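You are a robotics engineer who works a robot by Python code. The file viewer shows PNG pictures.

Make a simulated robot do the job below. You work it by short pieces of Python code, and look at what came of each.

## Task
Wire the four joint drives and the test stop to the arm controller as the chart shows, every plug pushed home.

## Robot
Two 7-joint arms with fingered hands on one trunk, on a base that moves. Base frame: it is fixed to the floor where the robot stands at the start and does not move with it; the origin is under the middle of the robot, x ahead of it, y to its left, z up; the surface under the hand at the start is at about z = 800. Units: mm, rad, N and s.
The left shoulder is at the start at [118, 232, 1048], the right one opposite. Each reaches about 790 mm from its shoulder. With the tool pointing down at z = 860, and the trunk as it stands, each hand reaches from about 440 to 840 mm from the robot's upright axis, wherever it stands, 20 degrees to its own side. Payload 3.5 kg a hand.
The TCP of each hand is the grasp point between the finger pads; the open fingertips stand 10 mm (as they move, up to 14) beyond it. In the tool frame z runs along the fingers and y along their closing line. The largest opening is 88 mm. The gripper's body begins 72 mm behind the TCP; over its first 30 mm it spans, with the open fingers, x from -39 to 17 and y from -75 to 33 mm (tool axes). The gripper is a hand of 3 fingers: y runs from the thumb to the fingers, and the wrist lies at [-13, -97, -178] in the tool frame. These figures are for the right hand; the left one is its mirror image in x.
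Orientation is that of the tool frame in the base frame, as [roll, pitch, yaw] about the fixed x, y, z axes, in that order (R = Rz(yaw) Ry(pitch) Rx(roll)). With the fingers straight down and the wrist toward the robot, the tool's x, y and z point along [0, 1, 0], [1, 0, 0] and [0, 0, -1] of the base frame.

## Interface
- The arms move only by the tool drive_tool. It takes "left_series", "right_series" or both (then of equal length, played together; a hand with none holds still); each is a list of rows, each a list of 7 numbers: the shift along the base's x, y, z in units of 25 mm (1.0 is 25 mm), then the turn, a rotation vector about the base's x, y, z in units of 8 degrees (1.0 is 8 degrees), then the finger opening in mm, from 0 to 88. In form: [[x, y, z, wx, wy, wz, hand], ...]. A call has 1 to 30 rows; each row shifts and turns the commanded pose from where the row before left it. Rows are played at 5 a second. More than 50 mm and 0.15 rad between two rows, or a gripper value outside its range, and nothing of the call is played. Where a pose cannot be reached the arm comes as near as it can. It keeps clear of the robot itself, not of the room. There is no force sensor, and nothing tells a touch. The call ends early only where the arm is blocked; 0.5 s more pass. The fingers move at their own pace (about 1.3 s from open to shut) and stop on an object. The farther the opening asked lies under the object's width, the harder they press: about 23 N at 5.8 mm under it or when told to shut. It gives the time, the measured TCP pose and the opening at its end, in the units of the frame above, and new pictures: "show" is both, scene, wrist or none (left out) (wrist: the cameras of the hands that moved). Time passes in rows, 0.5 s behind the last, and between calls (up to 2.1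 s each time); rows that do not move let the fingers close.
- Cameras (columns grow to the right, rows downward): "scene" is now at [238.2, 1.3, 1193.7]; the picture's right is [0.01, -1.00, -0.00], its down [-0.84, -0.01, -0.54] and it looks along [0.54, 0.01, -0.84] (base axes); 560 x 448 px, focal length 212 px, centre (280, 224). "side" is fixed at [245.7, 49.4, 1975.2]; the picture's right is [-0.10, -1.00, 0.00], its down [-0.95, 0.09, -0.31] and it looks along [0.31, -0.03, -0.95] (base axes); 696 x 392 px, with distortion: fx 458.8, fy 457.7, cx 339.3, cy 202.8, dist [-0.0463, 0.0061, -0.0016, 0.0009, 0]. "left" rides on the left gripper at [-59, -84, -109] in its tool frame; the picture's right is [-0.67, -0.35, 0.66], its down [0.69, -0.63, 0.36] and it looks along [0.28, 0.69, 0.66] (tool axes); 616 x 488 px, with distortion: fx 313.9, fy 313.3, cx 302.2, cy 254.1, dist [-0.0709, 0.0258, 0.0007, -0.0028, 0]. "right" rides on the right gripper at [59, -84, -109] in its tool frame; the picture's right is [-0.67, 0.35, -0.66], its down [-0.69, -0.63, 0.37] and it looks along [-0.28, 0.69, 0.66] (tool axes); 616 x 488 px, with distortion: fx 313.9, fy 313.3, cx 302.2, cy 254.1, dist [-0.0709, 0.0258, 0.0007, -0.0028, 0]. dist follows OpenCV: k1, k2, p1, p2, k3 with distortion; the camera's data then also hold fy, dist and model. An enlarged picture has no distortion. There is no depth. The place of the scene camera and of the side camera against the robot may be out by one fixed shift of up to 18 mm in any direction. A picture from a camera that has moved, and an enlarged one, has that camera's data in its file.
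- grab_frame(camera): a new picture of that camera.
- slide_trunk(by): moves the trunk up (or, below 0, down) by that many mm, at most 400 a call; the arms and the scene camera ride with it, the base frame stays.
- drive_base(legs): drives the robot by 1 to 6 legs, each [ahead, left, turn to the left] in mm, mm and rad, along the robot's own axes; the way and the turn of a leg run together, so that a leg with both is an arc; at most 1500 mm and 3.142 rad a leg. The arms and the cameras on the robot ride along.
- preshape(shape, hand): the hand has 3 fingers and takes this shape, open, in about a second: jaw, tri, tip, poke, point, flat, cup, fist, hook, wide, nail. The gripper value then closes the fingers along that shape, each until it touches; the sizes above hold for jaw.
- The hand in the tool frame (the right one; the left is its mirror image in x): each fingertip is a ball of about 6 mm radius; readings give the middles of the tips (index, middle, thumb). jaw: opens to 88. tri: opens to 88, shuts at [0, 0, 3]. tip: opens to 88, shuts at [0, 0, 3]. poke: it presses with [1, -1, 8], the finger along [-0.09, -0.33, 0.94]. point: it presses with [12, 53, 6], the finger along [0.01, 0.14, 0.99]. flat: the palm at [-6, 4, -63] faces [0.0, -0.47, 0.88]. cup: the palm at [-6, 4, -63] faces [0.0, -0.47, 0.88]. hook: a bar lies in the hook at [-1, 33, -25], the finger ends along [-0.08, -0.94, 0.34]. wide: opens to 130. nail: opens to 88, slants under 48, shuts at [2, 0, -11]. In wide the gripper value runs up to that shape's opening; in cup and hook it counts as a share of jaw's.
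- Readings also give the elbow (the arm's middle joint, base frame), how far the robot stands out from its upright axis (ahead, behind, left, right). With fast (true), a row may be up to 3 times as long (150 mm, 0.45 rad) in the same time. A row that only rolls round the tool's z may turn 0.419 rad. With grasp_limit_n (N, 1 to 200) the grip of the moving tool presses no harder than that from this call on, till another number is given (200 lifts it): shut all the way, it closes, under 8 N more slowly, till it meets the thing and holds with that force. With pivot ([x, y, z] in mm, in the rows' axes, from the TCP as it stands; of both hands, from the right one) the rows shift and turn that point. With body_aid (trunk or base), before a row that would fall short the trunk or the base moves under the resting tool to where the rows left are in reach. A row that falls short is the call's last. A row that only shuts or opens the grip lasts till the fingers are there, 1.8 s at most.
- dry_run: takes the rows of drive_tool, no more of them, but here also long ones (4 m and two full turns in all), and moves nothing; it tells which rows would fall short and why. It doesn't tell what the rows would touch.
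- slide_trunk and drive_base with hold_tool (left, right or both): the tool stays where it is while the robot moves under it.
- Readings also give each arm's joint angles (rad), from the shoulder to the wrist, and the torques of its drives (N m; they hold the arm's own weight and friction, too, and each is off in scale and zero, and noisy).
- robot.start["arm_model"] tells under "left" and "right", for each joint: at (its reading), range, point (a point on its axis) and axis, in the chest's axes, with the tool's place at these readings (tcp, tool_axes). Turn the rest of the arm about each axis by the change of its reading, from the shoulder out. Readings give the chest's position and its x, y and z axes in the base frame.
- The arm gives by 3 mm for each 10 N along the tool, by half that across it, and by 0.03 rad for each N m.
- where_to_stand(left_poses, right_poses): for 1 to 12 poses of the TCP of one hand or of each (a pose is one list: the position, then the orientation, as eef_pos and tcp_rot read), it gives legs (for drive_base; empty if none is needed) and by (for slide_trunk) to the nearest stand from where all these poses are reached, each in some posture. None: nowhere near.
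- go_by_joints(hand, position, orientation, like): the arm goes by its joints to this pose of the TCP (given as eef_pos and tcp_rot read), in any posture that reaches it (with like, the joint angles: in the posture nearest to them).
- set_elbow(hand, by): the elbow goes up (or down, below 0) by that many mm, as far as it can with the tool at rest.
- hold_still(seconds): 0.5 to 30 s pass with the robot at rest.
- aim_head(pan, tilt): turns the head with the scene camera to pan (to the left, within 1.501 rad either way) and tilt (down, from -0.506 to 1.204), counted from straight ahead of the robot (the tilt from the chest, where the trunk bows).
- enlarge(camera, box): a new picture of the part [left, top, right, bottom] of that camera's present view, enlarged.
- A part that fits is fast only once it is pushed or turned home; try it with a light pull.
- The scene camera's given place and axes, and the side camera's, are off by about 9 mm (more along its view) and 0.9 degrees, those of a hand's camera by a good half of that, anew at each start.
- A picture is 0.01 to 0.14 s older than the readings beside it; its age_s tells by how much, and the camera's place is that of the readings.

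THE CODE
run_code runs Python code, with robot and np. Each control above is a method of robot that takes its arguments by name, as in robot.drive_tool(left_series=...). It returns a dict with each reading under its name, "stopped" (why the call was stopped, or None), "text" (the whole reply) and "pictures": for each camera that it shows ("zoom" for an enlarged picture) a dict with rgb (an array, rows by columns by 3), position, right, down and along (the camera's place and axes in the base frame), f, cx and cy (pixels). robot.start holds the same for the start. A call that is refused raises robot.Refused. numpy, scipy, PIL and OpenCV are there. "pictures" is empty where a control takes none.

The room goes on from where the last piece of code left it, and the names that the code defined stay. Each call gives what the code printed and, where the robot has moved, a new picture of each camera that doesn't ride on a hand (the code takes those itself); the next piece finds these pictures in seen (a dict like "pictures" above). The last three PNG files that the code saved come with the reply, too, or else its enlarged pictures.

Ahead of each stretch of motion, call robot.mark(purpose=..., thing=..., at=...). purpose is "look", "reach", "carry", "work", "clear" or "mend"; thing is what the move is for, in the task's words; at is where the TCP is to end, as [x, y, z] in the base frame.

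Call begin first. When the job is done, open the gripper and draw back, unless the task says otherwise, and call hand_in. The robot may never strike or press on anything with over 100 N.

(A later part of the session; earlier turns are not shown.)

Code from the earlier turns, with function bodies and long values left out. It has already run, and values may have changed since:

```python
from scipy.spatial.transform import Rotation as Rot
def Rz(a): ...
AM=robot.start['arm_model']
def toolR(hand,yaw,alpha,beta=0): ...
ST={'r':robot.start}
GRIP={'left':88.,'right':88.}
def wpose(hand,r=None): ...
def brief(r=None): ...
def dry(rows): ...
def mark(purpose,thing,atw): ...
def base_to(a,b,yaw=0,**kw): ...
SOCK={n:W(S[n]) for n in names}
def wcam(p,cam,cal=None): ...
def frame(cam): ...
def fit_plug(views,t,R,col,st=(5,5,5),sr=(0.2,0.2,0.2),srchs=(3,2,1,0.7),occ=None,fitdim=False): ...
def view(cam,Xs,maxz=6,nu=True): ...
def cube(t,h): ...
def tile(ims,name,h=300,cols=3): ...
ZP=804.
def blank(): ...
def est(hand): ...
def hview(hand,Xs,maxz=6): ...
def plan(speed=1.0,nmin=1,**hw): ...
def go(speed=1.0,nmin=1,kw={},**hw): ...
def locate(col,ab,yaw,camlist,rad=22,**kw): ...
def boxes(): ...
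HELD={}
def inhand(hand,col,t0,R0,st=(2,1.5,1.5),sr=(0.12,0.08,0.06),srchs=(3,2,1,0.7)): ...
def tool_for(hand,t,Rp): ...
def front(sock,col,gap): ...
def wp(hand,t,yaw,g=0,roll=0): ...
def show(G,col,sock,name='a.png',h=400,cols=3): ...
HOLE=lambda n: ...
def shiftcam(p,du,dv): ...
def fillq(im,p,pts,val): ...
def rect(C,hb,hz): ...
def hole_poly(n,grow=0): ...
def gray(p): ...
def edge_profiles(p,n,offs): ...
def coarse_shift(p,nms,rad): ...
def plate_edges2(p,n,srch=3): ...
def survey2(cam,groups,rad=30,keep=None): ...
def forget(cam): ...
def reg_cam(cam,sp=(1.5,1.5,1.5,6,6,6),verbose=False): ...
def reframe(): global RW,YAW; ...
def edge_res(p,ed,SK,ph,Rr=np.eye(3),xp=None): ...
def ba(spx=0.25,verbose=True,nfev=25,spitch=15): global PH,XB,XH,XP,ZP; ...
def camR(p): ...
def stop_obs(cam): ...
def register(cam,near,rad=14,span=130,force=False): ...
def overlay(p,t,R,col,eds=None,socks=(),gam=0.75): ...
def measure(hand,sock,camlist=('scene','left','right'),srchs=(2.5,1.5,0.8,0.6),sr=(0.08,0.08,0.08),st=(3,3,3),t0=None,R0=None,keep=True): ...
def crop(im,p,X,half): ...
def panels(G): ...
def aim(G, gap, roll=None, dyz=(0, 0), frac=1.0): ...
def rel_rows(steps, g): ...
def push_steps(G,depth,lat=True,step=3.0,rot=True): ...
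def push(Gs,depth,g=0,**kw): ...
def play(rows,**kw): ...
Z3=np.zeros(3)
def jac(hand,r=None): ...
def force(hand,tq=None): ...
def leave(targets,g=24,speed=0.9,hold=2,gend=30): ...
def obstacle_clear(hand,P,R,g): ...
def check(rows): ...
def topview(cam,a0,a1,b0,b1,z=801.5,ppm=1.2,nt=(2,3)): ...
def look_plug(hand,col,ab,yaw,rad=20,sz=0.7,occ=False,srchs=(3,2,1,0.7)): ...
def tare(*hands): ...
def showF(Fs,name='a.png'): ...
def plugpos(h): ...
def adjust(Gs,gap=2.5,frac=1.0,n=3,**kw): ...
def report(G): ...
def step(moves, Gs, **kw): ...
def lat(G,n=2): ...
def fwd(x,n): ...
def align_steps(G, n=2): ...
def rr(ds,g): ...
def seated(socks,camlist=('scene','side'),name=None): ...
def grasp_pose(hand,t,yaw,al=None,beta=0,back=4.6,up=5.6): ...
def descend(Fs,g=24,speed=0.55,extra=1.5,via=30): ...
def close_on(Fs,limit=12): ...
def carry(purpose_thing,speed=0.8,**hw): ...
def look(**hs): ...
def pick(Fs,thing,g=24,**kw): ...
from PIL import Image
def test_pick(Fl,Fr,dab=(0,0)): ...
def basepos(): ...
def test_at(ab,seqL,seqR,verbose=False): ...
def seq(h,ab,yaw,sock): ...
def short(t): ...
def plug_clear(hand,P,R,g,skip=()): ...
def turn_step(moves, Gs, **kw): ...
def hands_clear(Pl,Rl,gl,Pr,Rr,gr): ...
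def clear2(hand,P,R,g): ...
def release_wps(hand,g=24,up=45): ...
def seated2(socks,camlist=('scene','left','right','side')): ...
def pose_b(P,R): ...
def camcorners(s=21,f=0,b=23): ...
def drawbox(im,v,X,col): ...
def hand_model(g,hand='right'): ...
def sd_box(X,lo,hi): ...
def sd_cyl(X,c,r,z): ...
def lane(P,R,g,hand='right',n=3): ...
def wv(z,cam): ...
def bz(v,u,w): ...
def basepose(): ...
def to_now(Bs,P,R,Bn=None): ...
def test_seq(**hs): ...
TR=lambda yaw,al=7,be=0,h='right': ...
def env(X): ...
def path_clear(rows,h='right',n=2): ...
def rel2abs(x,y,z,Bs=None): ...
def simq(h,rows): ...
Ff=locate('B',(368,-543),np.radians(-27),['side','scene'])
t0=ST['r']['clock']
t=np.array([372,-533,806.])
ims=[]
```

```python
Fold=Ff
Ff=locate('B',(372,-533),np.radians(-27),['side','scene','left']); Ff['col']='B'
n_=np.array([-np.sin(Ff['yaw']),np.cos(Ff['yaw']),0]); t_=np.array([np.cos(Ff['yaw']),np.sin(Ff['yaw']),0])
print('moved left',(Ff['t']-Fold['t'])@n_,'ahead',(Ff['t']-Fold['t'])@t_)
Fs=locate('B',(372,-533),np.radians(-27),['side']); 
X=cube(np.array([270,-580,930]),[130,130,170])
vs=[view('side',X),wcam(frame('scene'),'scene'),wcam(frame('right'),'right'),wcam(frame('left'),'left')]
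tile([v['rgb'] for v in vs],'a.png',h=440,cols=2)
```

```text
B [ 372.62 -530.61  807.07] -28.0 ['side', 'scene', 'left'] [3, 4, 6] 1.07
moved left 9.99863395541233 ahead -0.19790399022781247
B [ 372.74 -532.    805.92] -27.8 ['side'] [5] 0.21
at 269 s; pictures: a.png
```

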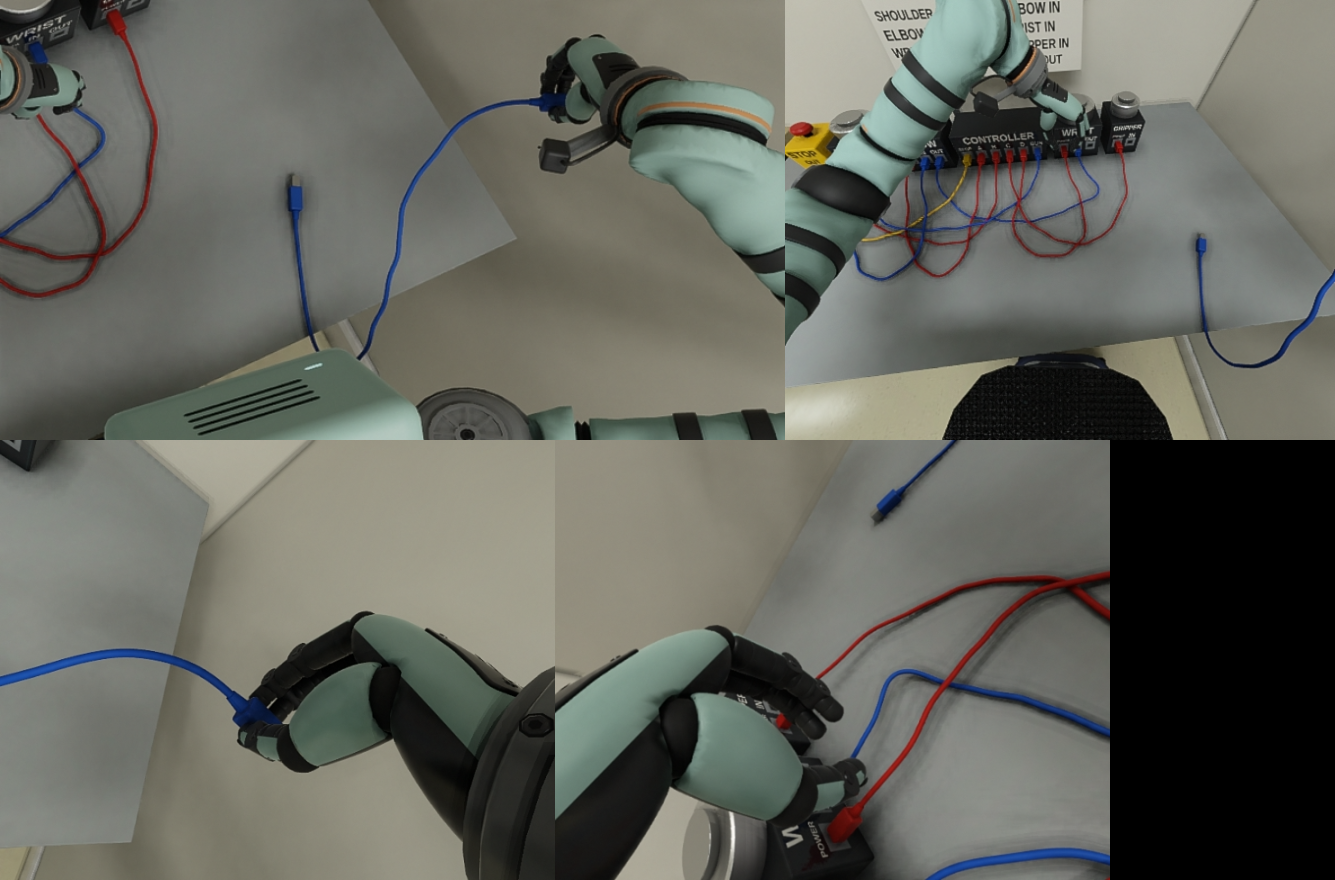

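```python
print(np.array(AM['right']['range']).round(2).tolist())
Pr,Rr=est('right'); th=Rr@HELD['right']['R'][:,0]; print('held axis',th)
Pf,Rf=grasp_pose('left',Fs['t'],Fs['yaw'])
for be,yw,dP in [(-30,0,[0,0,0]),(-45,0,[0,0,0]),(-30,-25,[0,0,0]),(0,-40,[0,0,0]),(-20,-40,[0,0,0]),(-45,-25,[0,0,0]),(-35,-25,[0,0,-30]),(-60,0,[0,0,-20])]:
    Rn=Rz(np.radians(yw))@Rot.from_rotvec(th*np.radians(be)).as_matrix()@Rr
    rows=plan(0.8,right=[(Pr+dP,Rn,0)],left=[(np.array([470,-420,925.]),TR(-14,h='left'),30),(Pf+[0,0,60],Rf,36)])
    print(be,yw,len(rows['right']),dry(rows).split('\n')[0][:150],simq('right',rows),check(rows))
```

```text
[[-1.15, 2.97], [-0.4, 2.57], [-2.57, 2.57], [0.03, 2.51], [-2.86, 2.86], [-2.86, 2.86], [-3.0, 3.0]]
held axis [-0.46 -0.89 -0.  ]
-30 0 10 every row is in reach [ 0.55  2.24  0.04  1.73  2.81 -2.09  1.27] {'right': (np.float64(396.3), 9), 'left': (np.float64(104.5), 0), 'hands': 155, 'span': 467}
-45 0 10 right hand would fall short: row 7, 8, 9 (row 7: joint 5 at its end (1 is at the shoulder); short by 1.0 mm and 0.052 rad; another posture of the arm  [ 0.35  2.24  0.15  1.69  2.81 -2.11  1.25] {'right': (np.float64(385.4), 9), 'left': (np.float64(104.5), 0), 'hands': 153, 'span': 467}
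-30 -25 10 every row is in reach [ 0.59  2.29 -0.05  1.75  2.81 -2.08  1.66] {'right': (np.float64(409.8), 0), 'left': (np.float64(104.5), 0), 'hands': 157, 'span': 467}
0 -40 10 every row is in reach [ 0.7   2.52 -0.14  2.07  2.44 -1.82  2.02] {'right': (np.float64(398.5), 9), 'left': (np.float64(104.5), 0), 'hands': 121, 'span': 467}
-20 -40 10 every row is in reach [ 0.57  2.52 -0.17  1.81  2.78 -1.87  1.76] {'right': (np.float64(410.1), 0), 'left': (np.float64(104.5), 0), 'hands': 160, 'span': 467}
-45 -25 10 right hand would fall short: row 7, 8, 9 (row 7: joint 5 at its end (1 is at the shoulder); short by 0.0 mm and 0.087 rad; another posture of the arm  [ 0.59  2.2  -0.07  1.73  2.81 -2.09  1.64] {'right': (np.float64(407.2), 7), 'left': (np.float64(104.5), 0), 'hands': 155, 'span': 467}
-35 -25 10 every row is in reach [ 0.55  2.22 -0.07  1.76  2.81 -2.07  1.67] {'right': (np.float64(396.8), 9), 'left': (np.float64(104.5), 0), 'hands': 137, 'span': 467}
-60 0 10 right hand would fall short: row 6, 7, 8, 9 (row 6: joint 5 at its end (1 is at the shoulder); short by 2.0 mm and 0.087 rad; another posture of the a [ 0.09  2.22  0.3   1.67  2.81 -2.14  1.22] {'right': (np.float64(368.0), 9), 'left': (np.float64(104.5), 0), 'hands': 137, 'span': 467}
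at 269 s; pictures: scene, side
```

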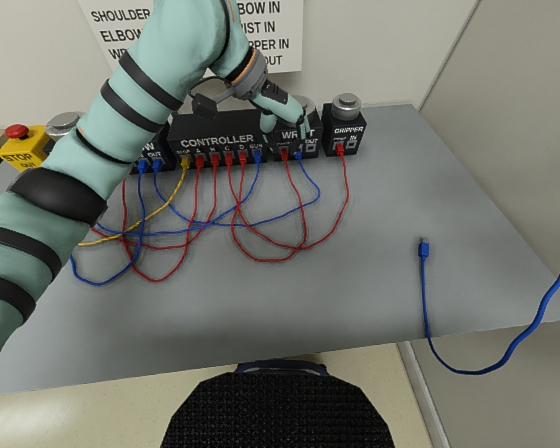

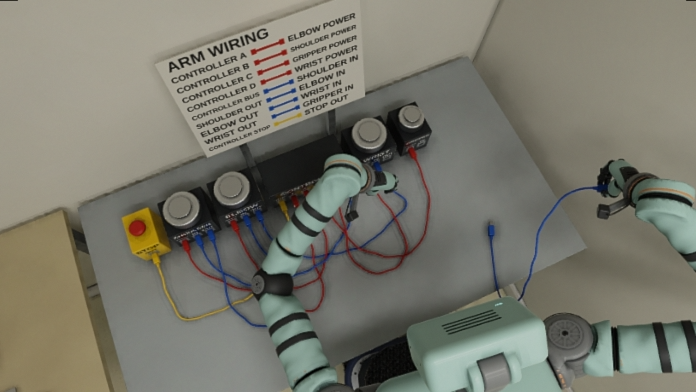

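```python
Rn=Rz(np.radians(-15))@Rot.from_rotvec(th*np.radians(-28)).as_matrix()@Rr
rows=plan(0.8,right=[(Pr+[0,5,5],Rn,0)],left=[(np.array([470,-420,925.]),TR(-14,h='left'),30),(Pf+[0,0,60],Rf,36)])
txt=dry(rows); print(txt.split('\n')[0],check(rows)); assert 'short' not in txt
mark('mend','far plug of the blue cable, rolled on its side',Pf+[0,0,60]); play(rows); brief()
Fl=look_plug('left','B',Fs['t'],Fs['yaw']); showF([Fl])
```

```text
every row is in reach {'right': (np.float64(406.1), 9), 'left': (np.float64(104.5), 0), 'hands': 157, 'span': 467}
read-cmd {'left': [21.5, -285.2, -0.2], 'right': [-252.3, -421.7, -6.2]}
left [ 367.75 -530.24  872.6 ] g 36.0 q [ 1.71 -0.05 -0.94  1.21  1.77 -1.43 -0.07] elb [ 387.14 -159.14  986.5 ]
right [ 327.21 -668.18 1092.6 ] g 11.1 q [ 0.58  2.31 -0.    1.74  2.87 -2.11  1.53] elb [  49.34 -678.69 1233.9 ]
base [   1.01 -205.77] -7.71 t 271.8 stopped None
left B [ 375.39 -531.11  806.94] -27.6 [5] 0.29 sd [0.15 0.33 0.5 ] hand off [-2.64 -0.56 59.73]
at 272 s; pictures: scene, side, a.png
```

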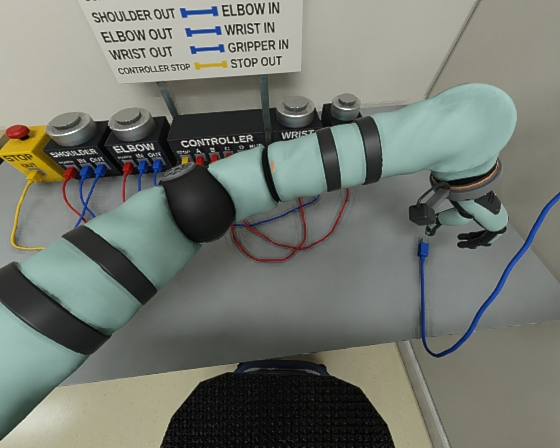

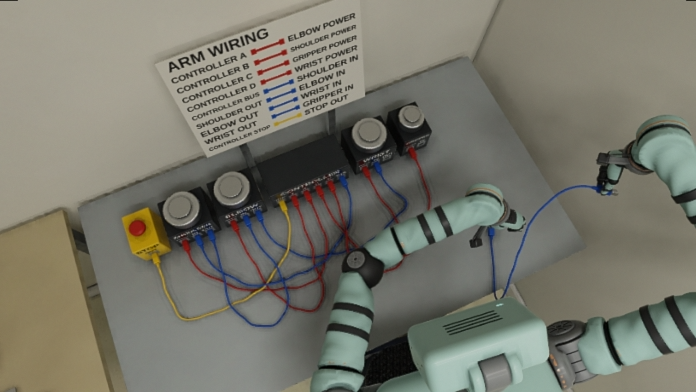

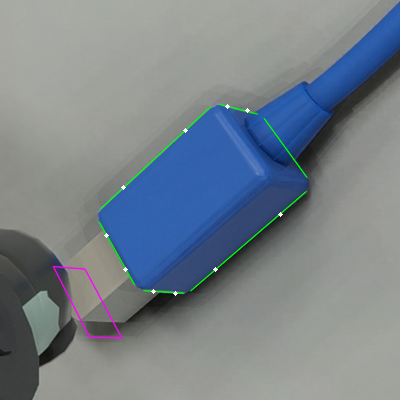

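```python
yaw=Fl['yaw']; t_=np.array([np.cos(yaw),np.sin(yaw),0]); rt=np.array([np.sin(yaw),-np.cos(yaw),0]); C=np.r_[Fl['t'][:2],ZP+0.3]
Rroll=toolR('left',yaw,np.radians(2.5))
tipm=np.array([2.3,17.5,3.0])
Ppre=C+rt*3.9-t_*2.0+[0,0,6.8+6+4.5]-Rroll@tipm
go(0.5,left=[(Ppre+[0,0,14],Rroll,24),(Ppre,Rroll,24)])
def rollstate(t0,yaw0,name='a.png',roll0=0,sr=0.02):
    h='left'; v=hview(h,cube(t0,[26,26,12]))
    F=fit_plug([v],t0,Rz(yaw0)@Rot.from_rotvec([roll0,0,0]).as_matrix(),'B',st=(6,6,0.7),sr=(sr,0.02,0.3),srchs=(3,2,1,0.7)); F['views']=[v]; F['col']='B'; F['yaw']=np.arctan2(F['R'][1,0],F['R'][0,0])
    P,R=est(h); T=np.array(ST['r']['left_fingertips'])@R.T+P; Q=Rz(F['yaw'])
    print(F['t'],round(np.degrees(F['yaw']),1),'roll',round(np.degrees(Rot.from_matrix(Q.T@F['R']).as_rotvec()[0]),1),F['n'],round(F['rms'],2),'sd',F['sd'][:3],'tips (along, left, up)',((T-F['t'])@Q).round(1).tolist(),'F',force(h))
    vs=[view(c,cube(F['t'],[26,26,16])) for c in('scene',)]
    tile([overlay(v,F['t'],F['R'],'B',F['eds'][0])]+[crop(u['rgb'],u,F['t'],34) for u in vs if u is not None],name,h=450); return F,T
tare('left'); F5,T=rollstate(C,yaw)
```

```text
read-cmd {'left': [19.9, -287.8, -2.3], 'right': [-252.4, -421.7, -6.3]}
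left err [-1.56 -2.61 -2.12] [ 0.05 -0.08 -0.02] g 20.6 q567 [1.848, -1.347, -0.173]
[ 373.87 -530.97  807.16] -27.6 roll 0.0 [4] 0.25 sd [0.11 0.38 0.44] tips (along, left, up) [[-8.4, -0.4, 15.1], [5.9, -4.6, 15.4], [-4.3, 20.0, 17.4]] F [0. 0. 0.]
at 273 s; pictures: scene, side, a.png
```

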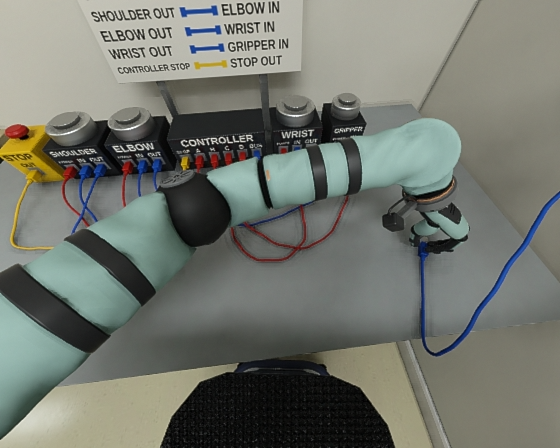

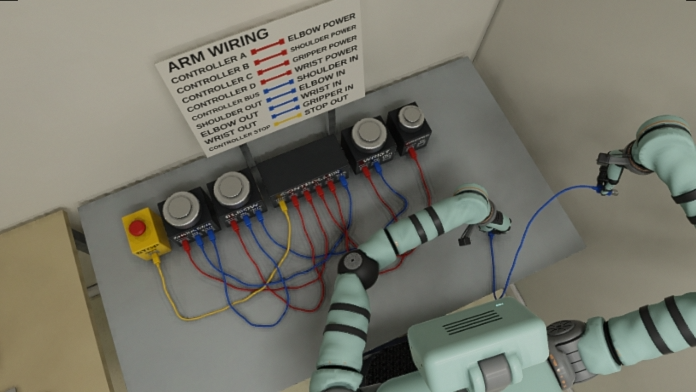

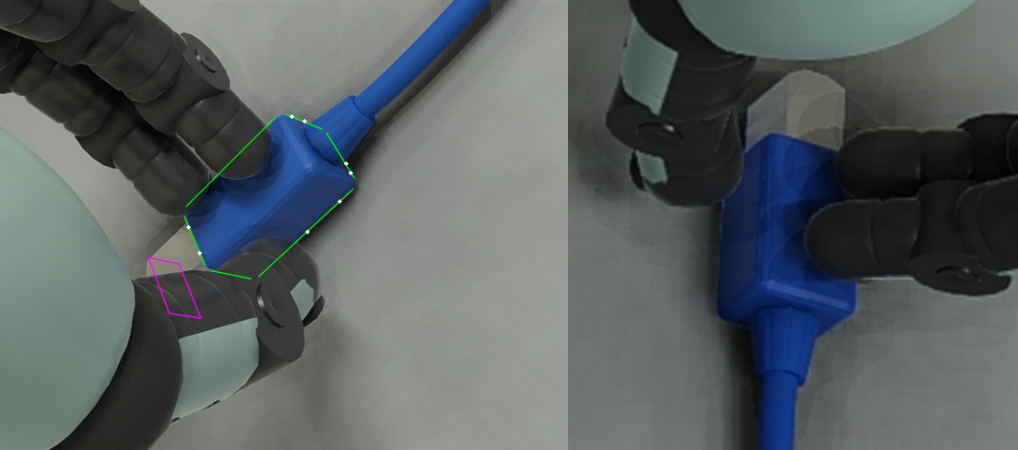

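```python
print(ST['r']['left_fingertips'],ST['r']['left_gripper_width'],GRIP,est('left')[0],wpose('left')[0]); print(T, F5['t']); blank()
```

```text
[[-5.3, 11.5, 1.8], [9.0, 15.7, 2.1], [-1.1, -8.9, -0.3]] 20.6 {'left': 24.0, 'right': 0.0} [ 376.2  -519.62  824.3 ] [ 375.65 -519.36  824.6 ]
[[ 366.25 -527.39  822.24]
 [ 376.98 -537.74  822.57]
 [ 379.34 -511.22  824.56]] [ 373.87 -530.97  807.16]
at 273 s; pictures: z.png
```

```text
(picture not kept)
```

```python
r=robot.grab_frame(camera='left'); print(r['text'][:600]); print(dry({'left':rel_rows([(Z3,Z3)],24)}))
v=view('scene',cube(F5['t'],[26,26,16])); tile([r['pictures']['left']['rgb'],crop(v['rgb'],v,F5['t'],34)],'a.png',h=450)
```

```text
taken
every row is in reach
left fingertips at the last pose, as now bent (base frame): [[515.0, -382.0, 824.0], [528.0, -389.0, 825.0], [522.0, -363.0, 826.0]]
at 273 s; pictures: scene, side, a.png
```

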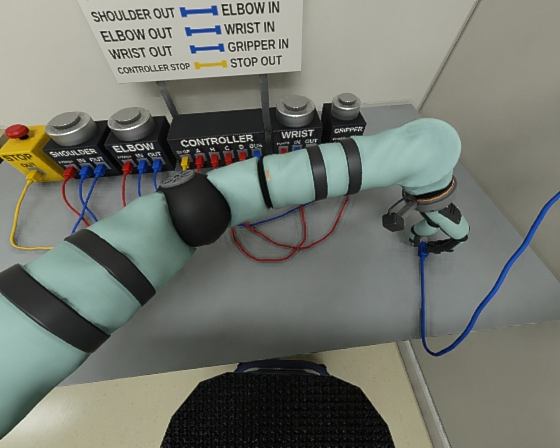

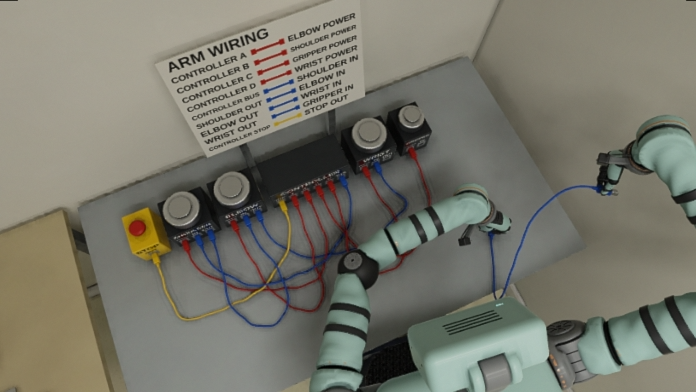

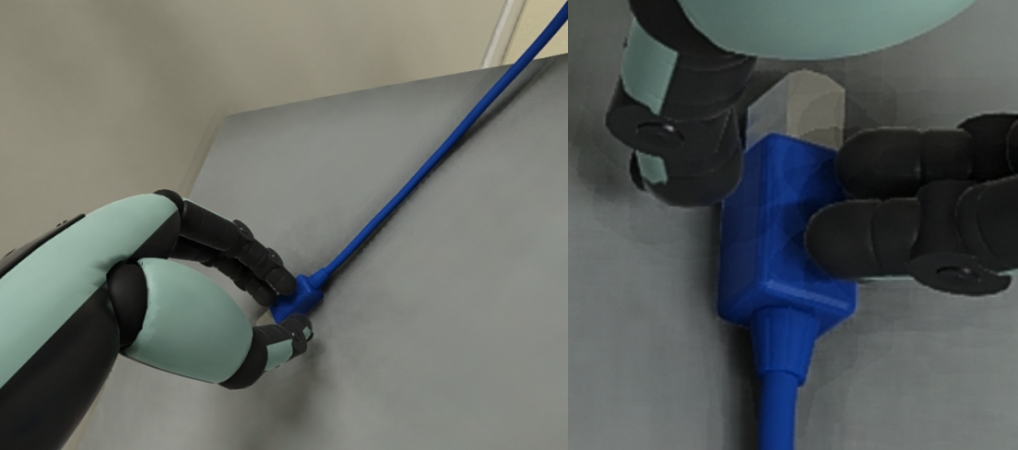

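```python
play({'left':rel_rows([(-rt*4.8+[0,0,0.8],Z3),(Z3,Z3)],30)}); print(ST['r']['left_fingertips'],ST['r']['left_gripper_width'])
tare('left'); F5,T=rollstate(F5['t'],yaw)
```

```text
read-cmd {'left': [21.7, -286.9, -1.5], 'right': [-252.4, -421.8, -7.0]}
[[-5.0, 20.6, 2.7], [9.7, 20.8, 3.2], [0.0, -21.8, 3.1]] 29.1
[ 375.12 -530.23  807.49] -27.8 roll -0.2 [6] 0.32 sd [0.08 0.35 0.39] tips (along, left, up) [[-7.6, -4.3, 15.4], [7.1, -4.5, 15.6], [-2.7, 38.1, 15.3]] F [0. 0. 0.]
at 274 s; pictures: scene, side, a.png
```

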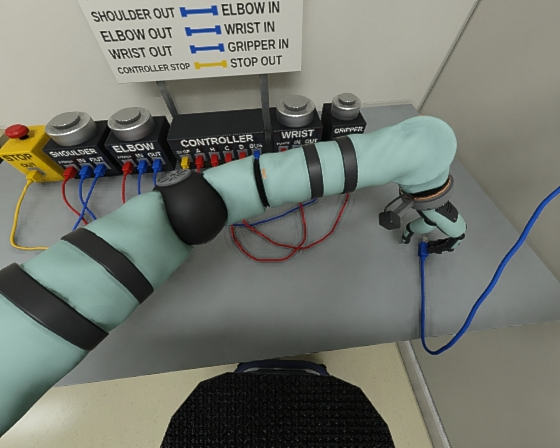

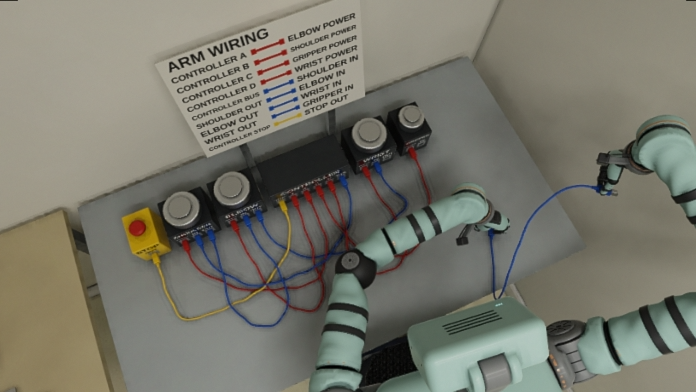

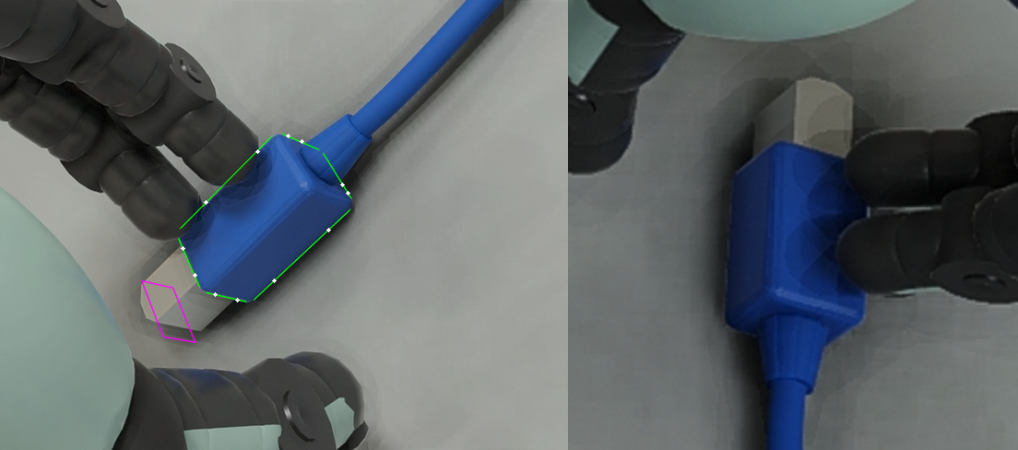

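```python
play({'left':rel_rows([(np.array([0,0,-2.3])-rt*0.2,Z3)]*2,30)}); print(ST['r']['left_fingertips'])
F6,T=rollstate(F5['t'],yaw,sr=0.15)
```

```text
read-cmd {'left': [21.5, -286.1, 1.9], 'right': [-252.8, -421.6, -6.6]}
[[-5.0, 20.6, 2.7], [9.7, 20.8, 3.2], [0.0, -21.8, 3.1]]
[ 374.97 -530.26  807.88] -27.5 roll 0.0 [5] 0.23 sd [0.09 0.38 0.43] tips (along, left, up) [[-8.1, -3.1, 13.9], [6.6, -3.3, 14.0], [-3.0, 39.3, 13.7]] F [-0.28  0.16 -3.42]
at 275 s; pictures: scene, side, a.png
```

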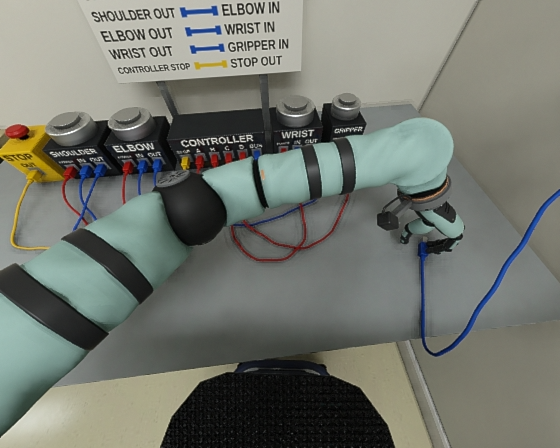

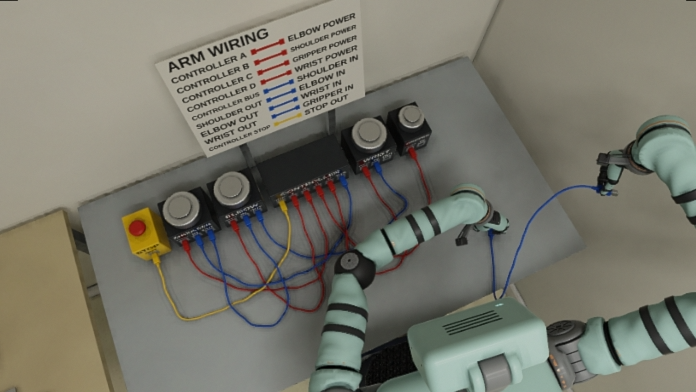

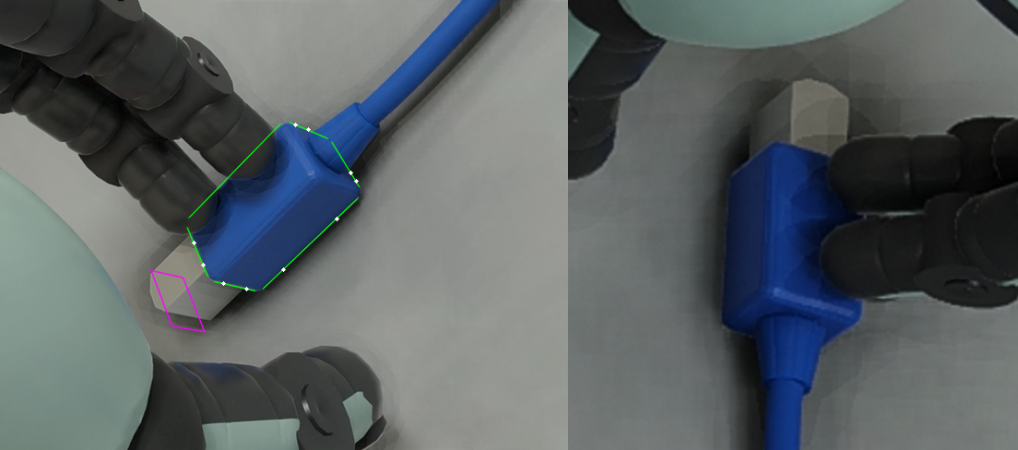

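```python
pts=np.array([(0,0),(3.5,0.1),(7.5,0),(11.5,-0.5),(15.3,-1.8),(19,-3.8),(22.5,-6.0)]); d=np.diff(pts,axis=0)
mark('mend','far plug of the blue cable, rolled on its side',est('left')[0]+rt*22.5+[0,0,-6])
play({'left':rel_rows([(rt*a+[0,0,b],Z3) for a,b in d],30)}); print(ST['r']['left_fingertips'],force('left'))
c=np.r_[F5['t'][:2],ZP]+rt*12
tile([hview('left',cube(c,[30,30,14]))['rgb'],crop((v:=view('scene',cube(c,[30,30,16])))['rgb'],v,c,38)],'a.png',h=450)
```

```text
read-cmd {'left': [21.9, -285.3, -0.6], 'right': [-252.5, -421.7, -6.8]}
[[-5.3, 20.2, 3.5], [9.7, 20.8, 3.2], [0.0, -21.8, 3.1]] [ 0.16 -0.03  0.05]
at 277 s; pictures: scene, side, a.png
```

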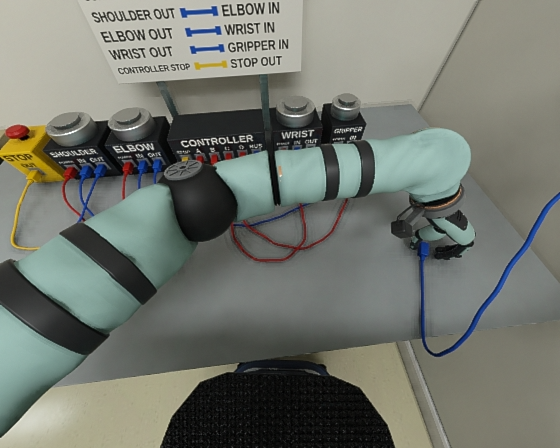

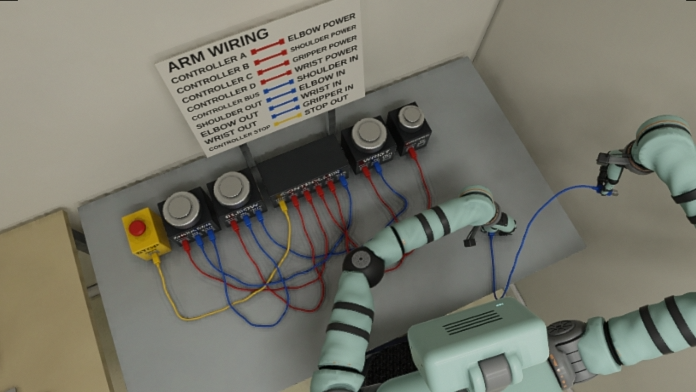

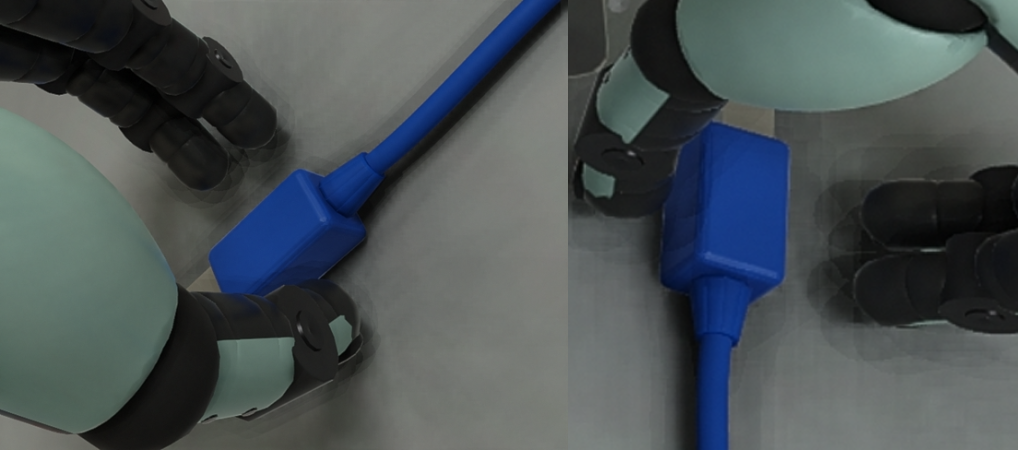

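```python
F7,T=rollstate(np.r_[F5['t'][:2],ZP+1],yaw,name='b.png')
c=F7['t']+t_*14; ims=[]
for cam in('left','scene','side','right'):
    v=view(cam,cube(c,[16,16,10]))
    if v is not None: ims.append(crop(v['rgb'],v,c,20)); print(cam)
tile(ims,'a.png',h=420)
```

```text
[ 374.82 -530.99  807.68] -28.3 roll 0.0 [5] 0.18 sd [0.12 0.35 0.41] tips (along, left, up) [[-8.3, -23.7, 4.7], [6.7, -24.1, 5.7], [-3.4, 18.4, 5.4]] F [ 0.16 -0.03  0.05]
left
scene
side
right
at 277 s; pictures: b.png, a.png
```

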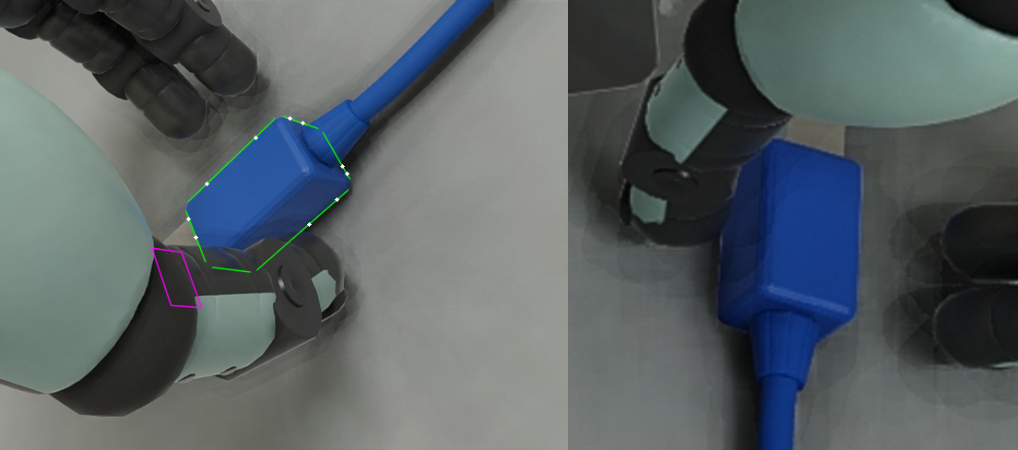

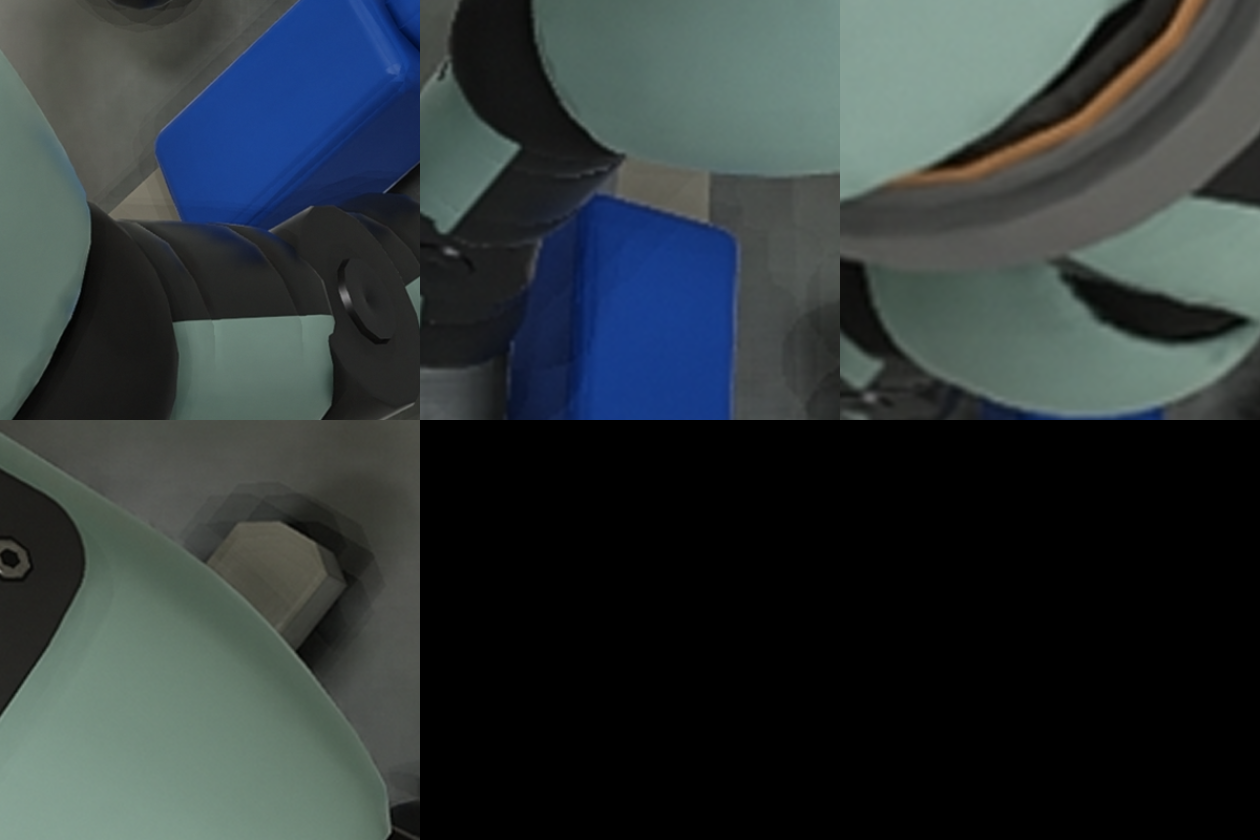

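```python
# fingers now at -23.9 with tip y=20.5; at opening 18 the tips stand at y=14.7
lat_=-(23.9-3.6)+(20.5-14.7)
rows={'left':rel_rows([(np.array([0,0,9.]),Z3)],30)+rel_rows([(rt*lat_*0.6+[0,0,4],Z3)],11)+rel_rows([(rt*lat_*0.4,Z3)],11)+rel_rows([(np.array([0,0,-1.5]),Z3)],18)}
play(rows); print(ST['r']['left_fingertips'],ST['r']['left_gripper_width']); tare('left'); F5,T=rollstate(F7['t'],yaw)
```

```text
read-cmd {'left': [23.3, -284.6, -1.8], 'right': [-252.6, -421.7, -6.8]}
[[-5.1, 14.4, 3.4], [8.5, 14.6, 3.1], [-0.2, -16.5, 3.2]] 16.4
[ 374.76 -529.86  807.83] -28.5 roll -0.2 [5] 0.34 sd [0.1  0.36 0.42] tips (along, left, up) [[-6.9, -3.2, 15.0], [6.7, -3.2, 15.9], [-2.4, 27.8, 15.5]] F [0. 0. 0.]
at 279 s; pictures: scene, side, a.png
```

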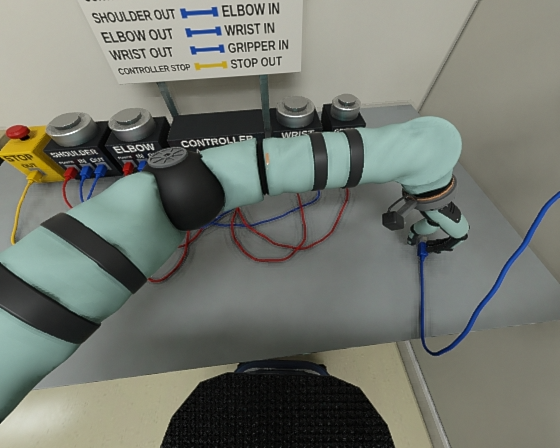

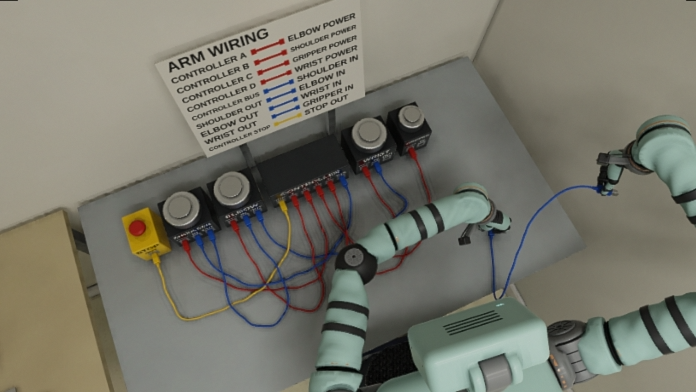

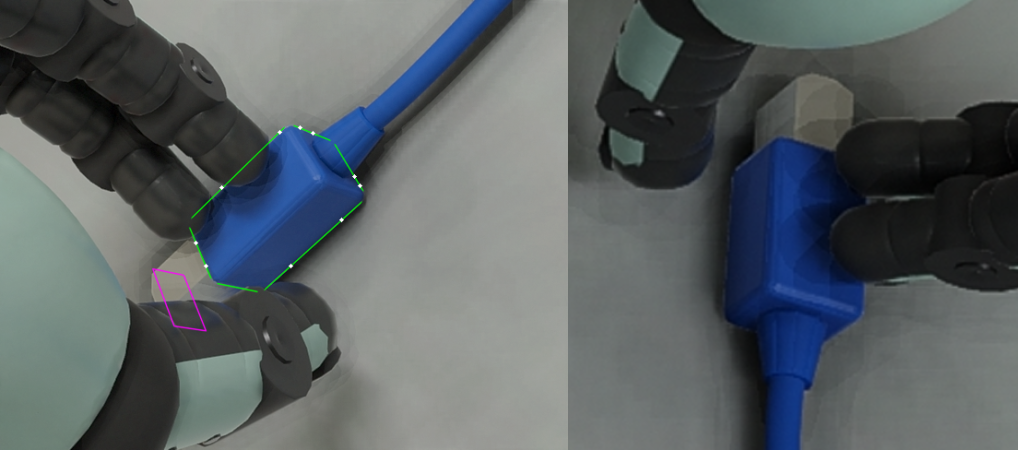

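```python
st_=[(np.array([0,0,-2.6])+rt*0.3,Z3)]*2+[(rt*3.5,Z3),(rt*3.8+[0,0,-0.2],Z3),(rt*3.7+[0,0,-0.6],Z3)]
play({'left':rel_rows(st_,18)}); print(ST['r']['left_fingertips'],force('left')); brief()
c=np.r_[F5['t'][:2],ZP+2]+rt*6; P,R=est('left'); T=np.array(ST['r']['left_fingertips'])@R.T+P; print(((T-F5['t'])@Rz(yaw)).round(1).tolist())
tile([hview('left',cube(c,[26,26,14]))['rgb'],crop((v:=view('scene',cube(c,[30,30,16])))['rgb'],v,c,34)],'a.png',h=450)
```

```text
read-cmd {'left': [23.2, -284.9, -0.7], 'right': [-252.6, -421.8, -6.7]}
[[-4.9, 15.6, 4.4], [8.5, 14.6, 3.1], [-0.2, -16.5, 3.2]] [-0.08 -0.66 -1.73]
left [ 372.71 -530.19  821.5 ] g 17.5 q [ 1.76 -0.02 -1.18  1.09  1.96 -1.21 -0.24] elb [ 390.39 -157.58  996.6 ]
right [ 327.24 -668.4  1090.9 ] g 9.1 q [ 0.57  2.31  0.    1.74  2.86 -2.1   1.52] elb [  50.72 -684.41 1231.7 ]
base [   1.01 -205.77] -7.71 t 279.9 stopped None
[[-6.6, -16.1, 9.1], [6.7, -15.1, 11.1], [-1.9, 16.0, 10.6]]
at 280 s; pictures: scene, side, a.png
```

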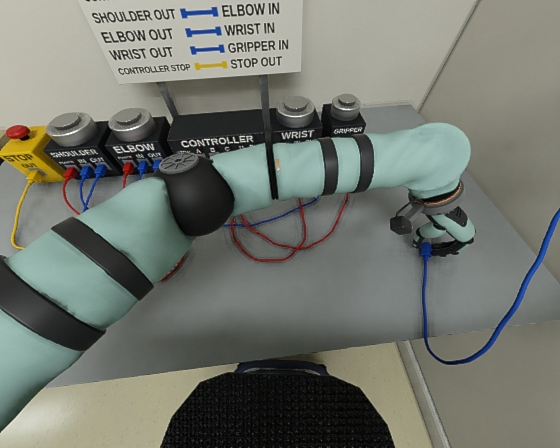

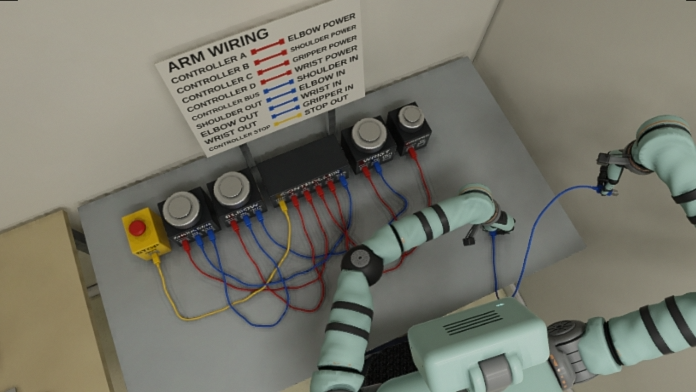

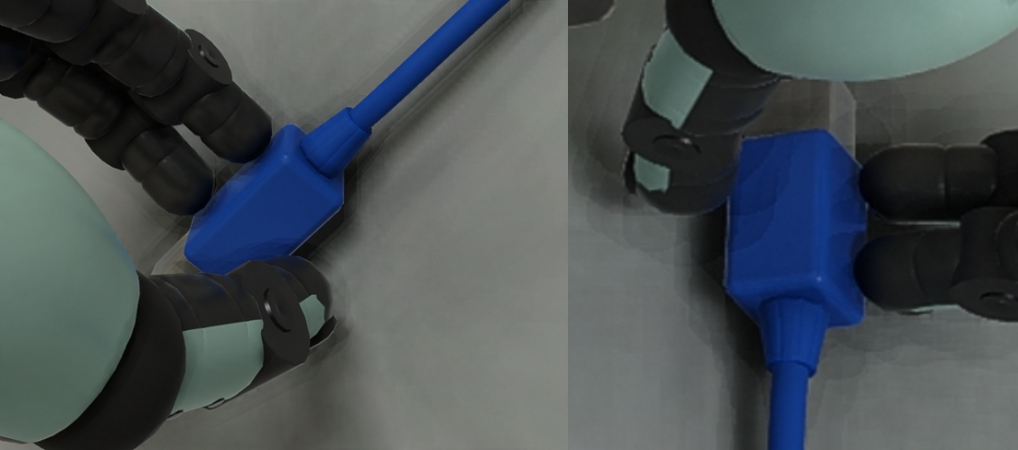

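```python
def rollfit(t0,yaw0,rolls,name='a.png'):
    best=None; v=hview('left',cube(t0,[26,26,12]))
    for r0 in rolls:
        F=fit_plug([v],t0,Rz(yaw0)@Rot.from_rotvec([np.radians(r0),0,0]).as_matrix(),'B',st=(4,4,1.0),sr=(0.25,0.03,0.1),srchs=(3,2,1,0.7))
        y=np.arctan2(F['R'][1,0],F['R'][0,0]); rl=np.degrees(Rot.from_matrix(Rz(y).T@F['R']).as_rotvec()[0]); print(r0,'->',round(rl,1),F['t'],round(np.degrees(y),1),F['n'],round(F['rms'],2))
        sc=F['rms']-0.15*F['n'][0]
        if best is None or sc<best[0]: best=(sc,F,y,rl)
    _,F,y,rl=best; F['yaw']=y; F['col']='B'; F['views']=[v]
    P,R=est('left'); T=np.array(ST['r']['left_fingertips'])@R.T+P
    print('roll',round(rl,1),'centre vs old',((F['t']-F5['t'])@Rz(yaw)).round(1),'tips level frame',((T-F['t'])@Rz(y)).round(1).tolist(),'plug frame',((T-F['t'])@F['R']).round(1).tolist())
    u=view('scene',cube(F['t'],[26,26,16])); tile([overlay(v,F['t'],F['R'],'B',F['eds'][0]),crop(u['rgb'],u,F['t'],34)],name,h=450); return F
F8=rollfit(F5['t']+rt*5+[0,0,2.5],yaw,[25,35,45,55])
```

```text
25 -> 38.1 [ 372.43 -534.22  810.34] -28.6 [5] 0.26
35 -> 38.1 [ 372.43 -534.21  810.35] -28.6 [5] 0.26
45 -> 38.1 [ 372.43 -534.2   810.36] -28.6 [5] 0.26
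55 -> 38.1 [ 372.42 -534.2   810.37] -28.7 [5] 0.24
roll 38.1 centre vs old [-0.1 -4.9  2.5] tips level frame [[-6.3, -11.3, 6.6], [7.0, -10.1, 8.5], [-2.2, 20.9, 8.1]] plug frame [[-6.4, -4.8, 12.1], [6.9, -2.6, 13.0], [-2.3, 21.4, -6.5]]
at 280 s; pictures: a.png
```

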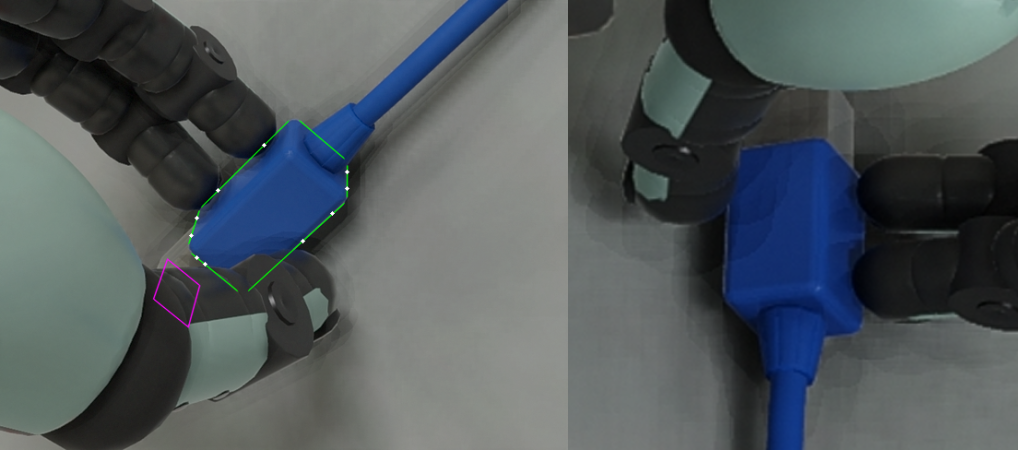

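```python
play({'left':rel_rows([(rt*a+[0,0,b],Z3) for a,b in [(1.9,-1.7),(1.7,-1.9),(1.4,-1.9),(1.0,-1.9)]],18)}); print(ST['r']['left_fingertips'],force('left'))
F8=rollfit(F5['t']+rt*10+[0,0,1.5],yaw,[55,70,85])
```

```text
read-cmd {'left': [23.2, -284.7, -0.9], 'right': [-252.5, -421.7, -6.8]}
[[-5.2, 15.5, 3.9], [8.5, 14.6, 3.1], [-0.2, -16.5, 3.2]] [ 0.01 -0.29 -0.59]
55 -> 55.0 [ 370.13 -538.73  809.33] -27.6 [0] 9
70 -> 81.3 [ 367.85 -539.86  809.35] -27.3 [1] 0.07
85 -> 85.7 [ 367.8  -539.73  809.34] -27.6 [1] 0.01
roll 85.7 centre vs old [ -1.6 -12.    1.5] tips level frame [[-5.4, -9.9, 0.5], [8.2, -9.0, 2.0], [-0.5, 22.1, 1.5]] plug frame [[-5.4, -0.2, 9.9], [8.2, 1.3, 9.1], [-0.5, 3.2, -21.9]]
at 283 s; pictures: scene, side, a.png
```

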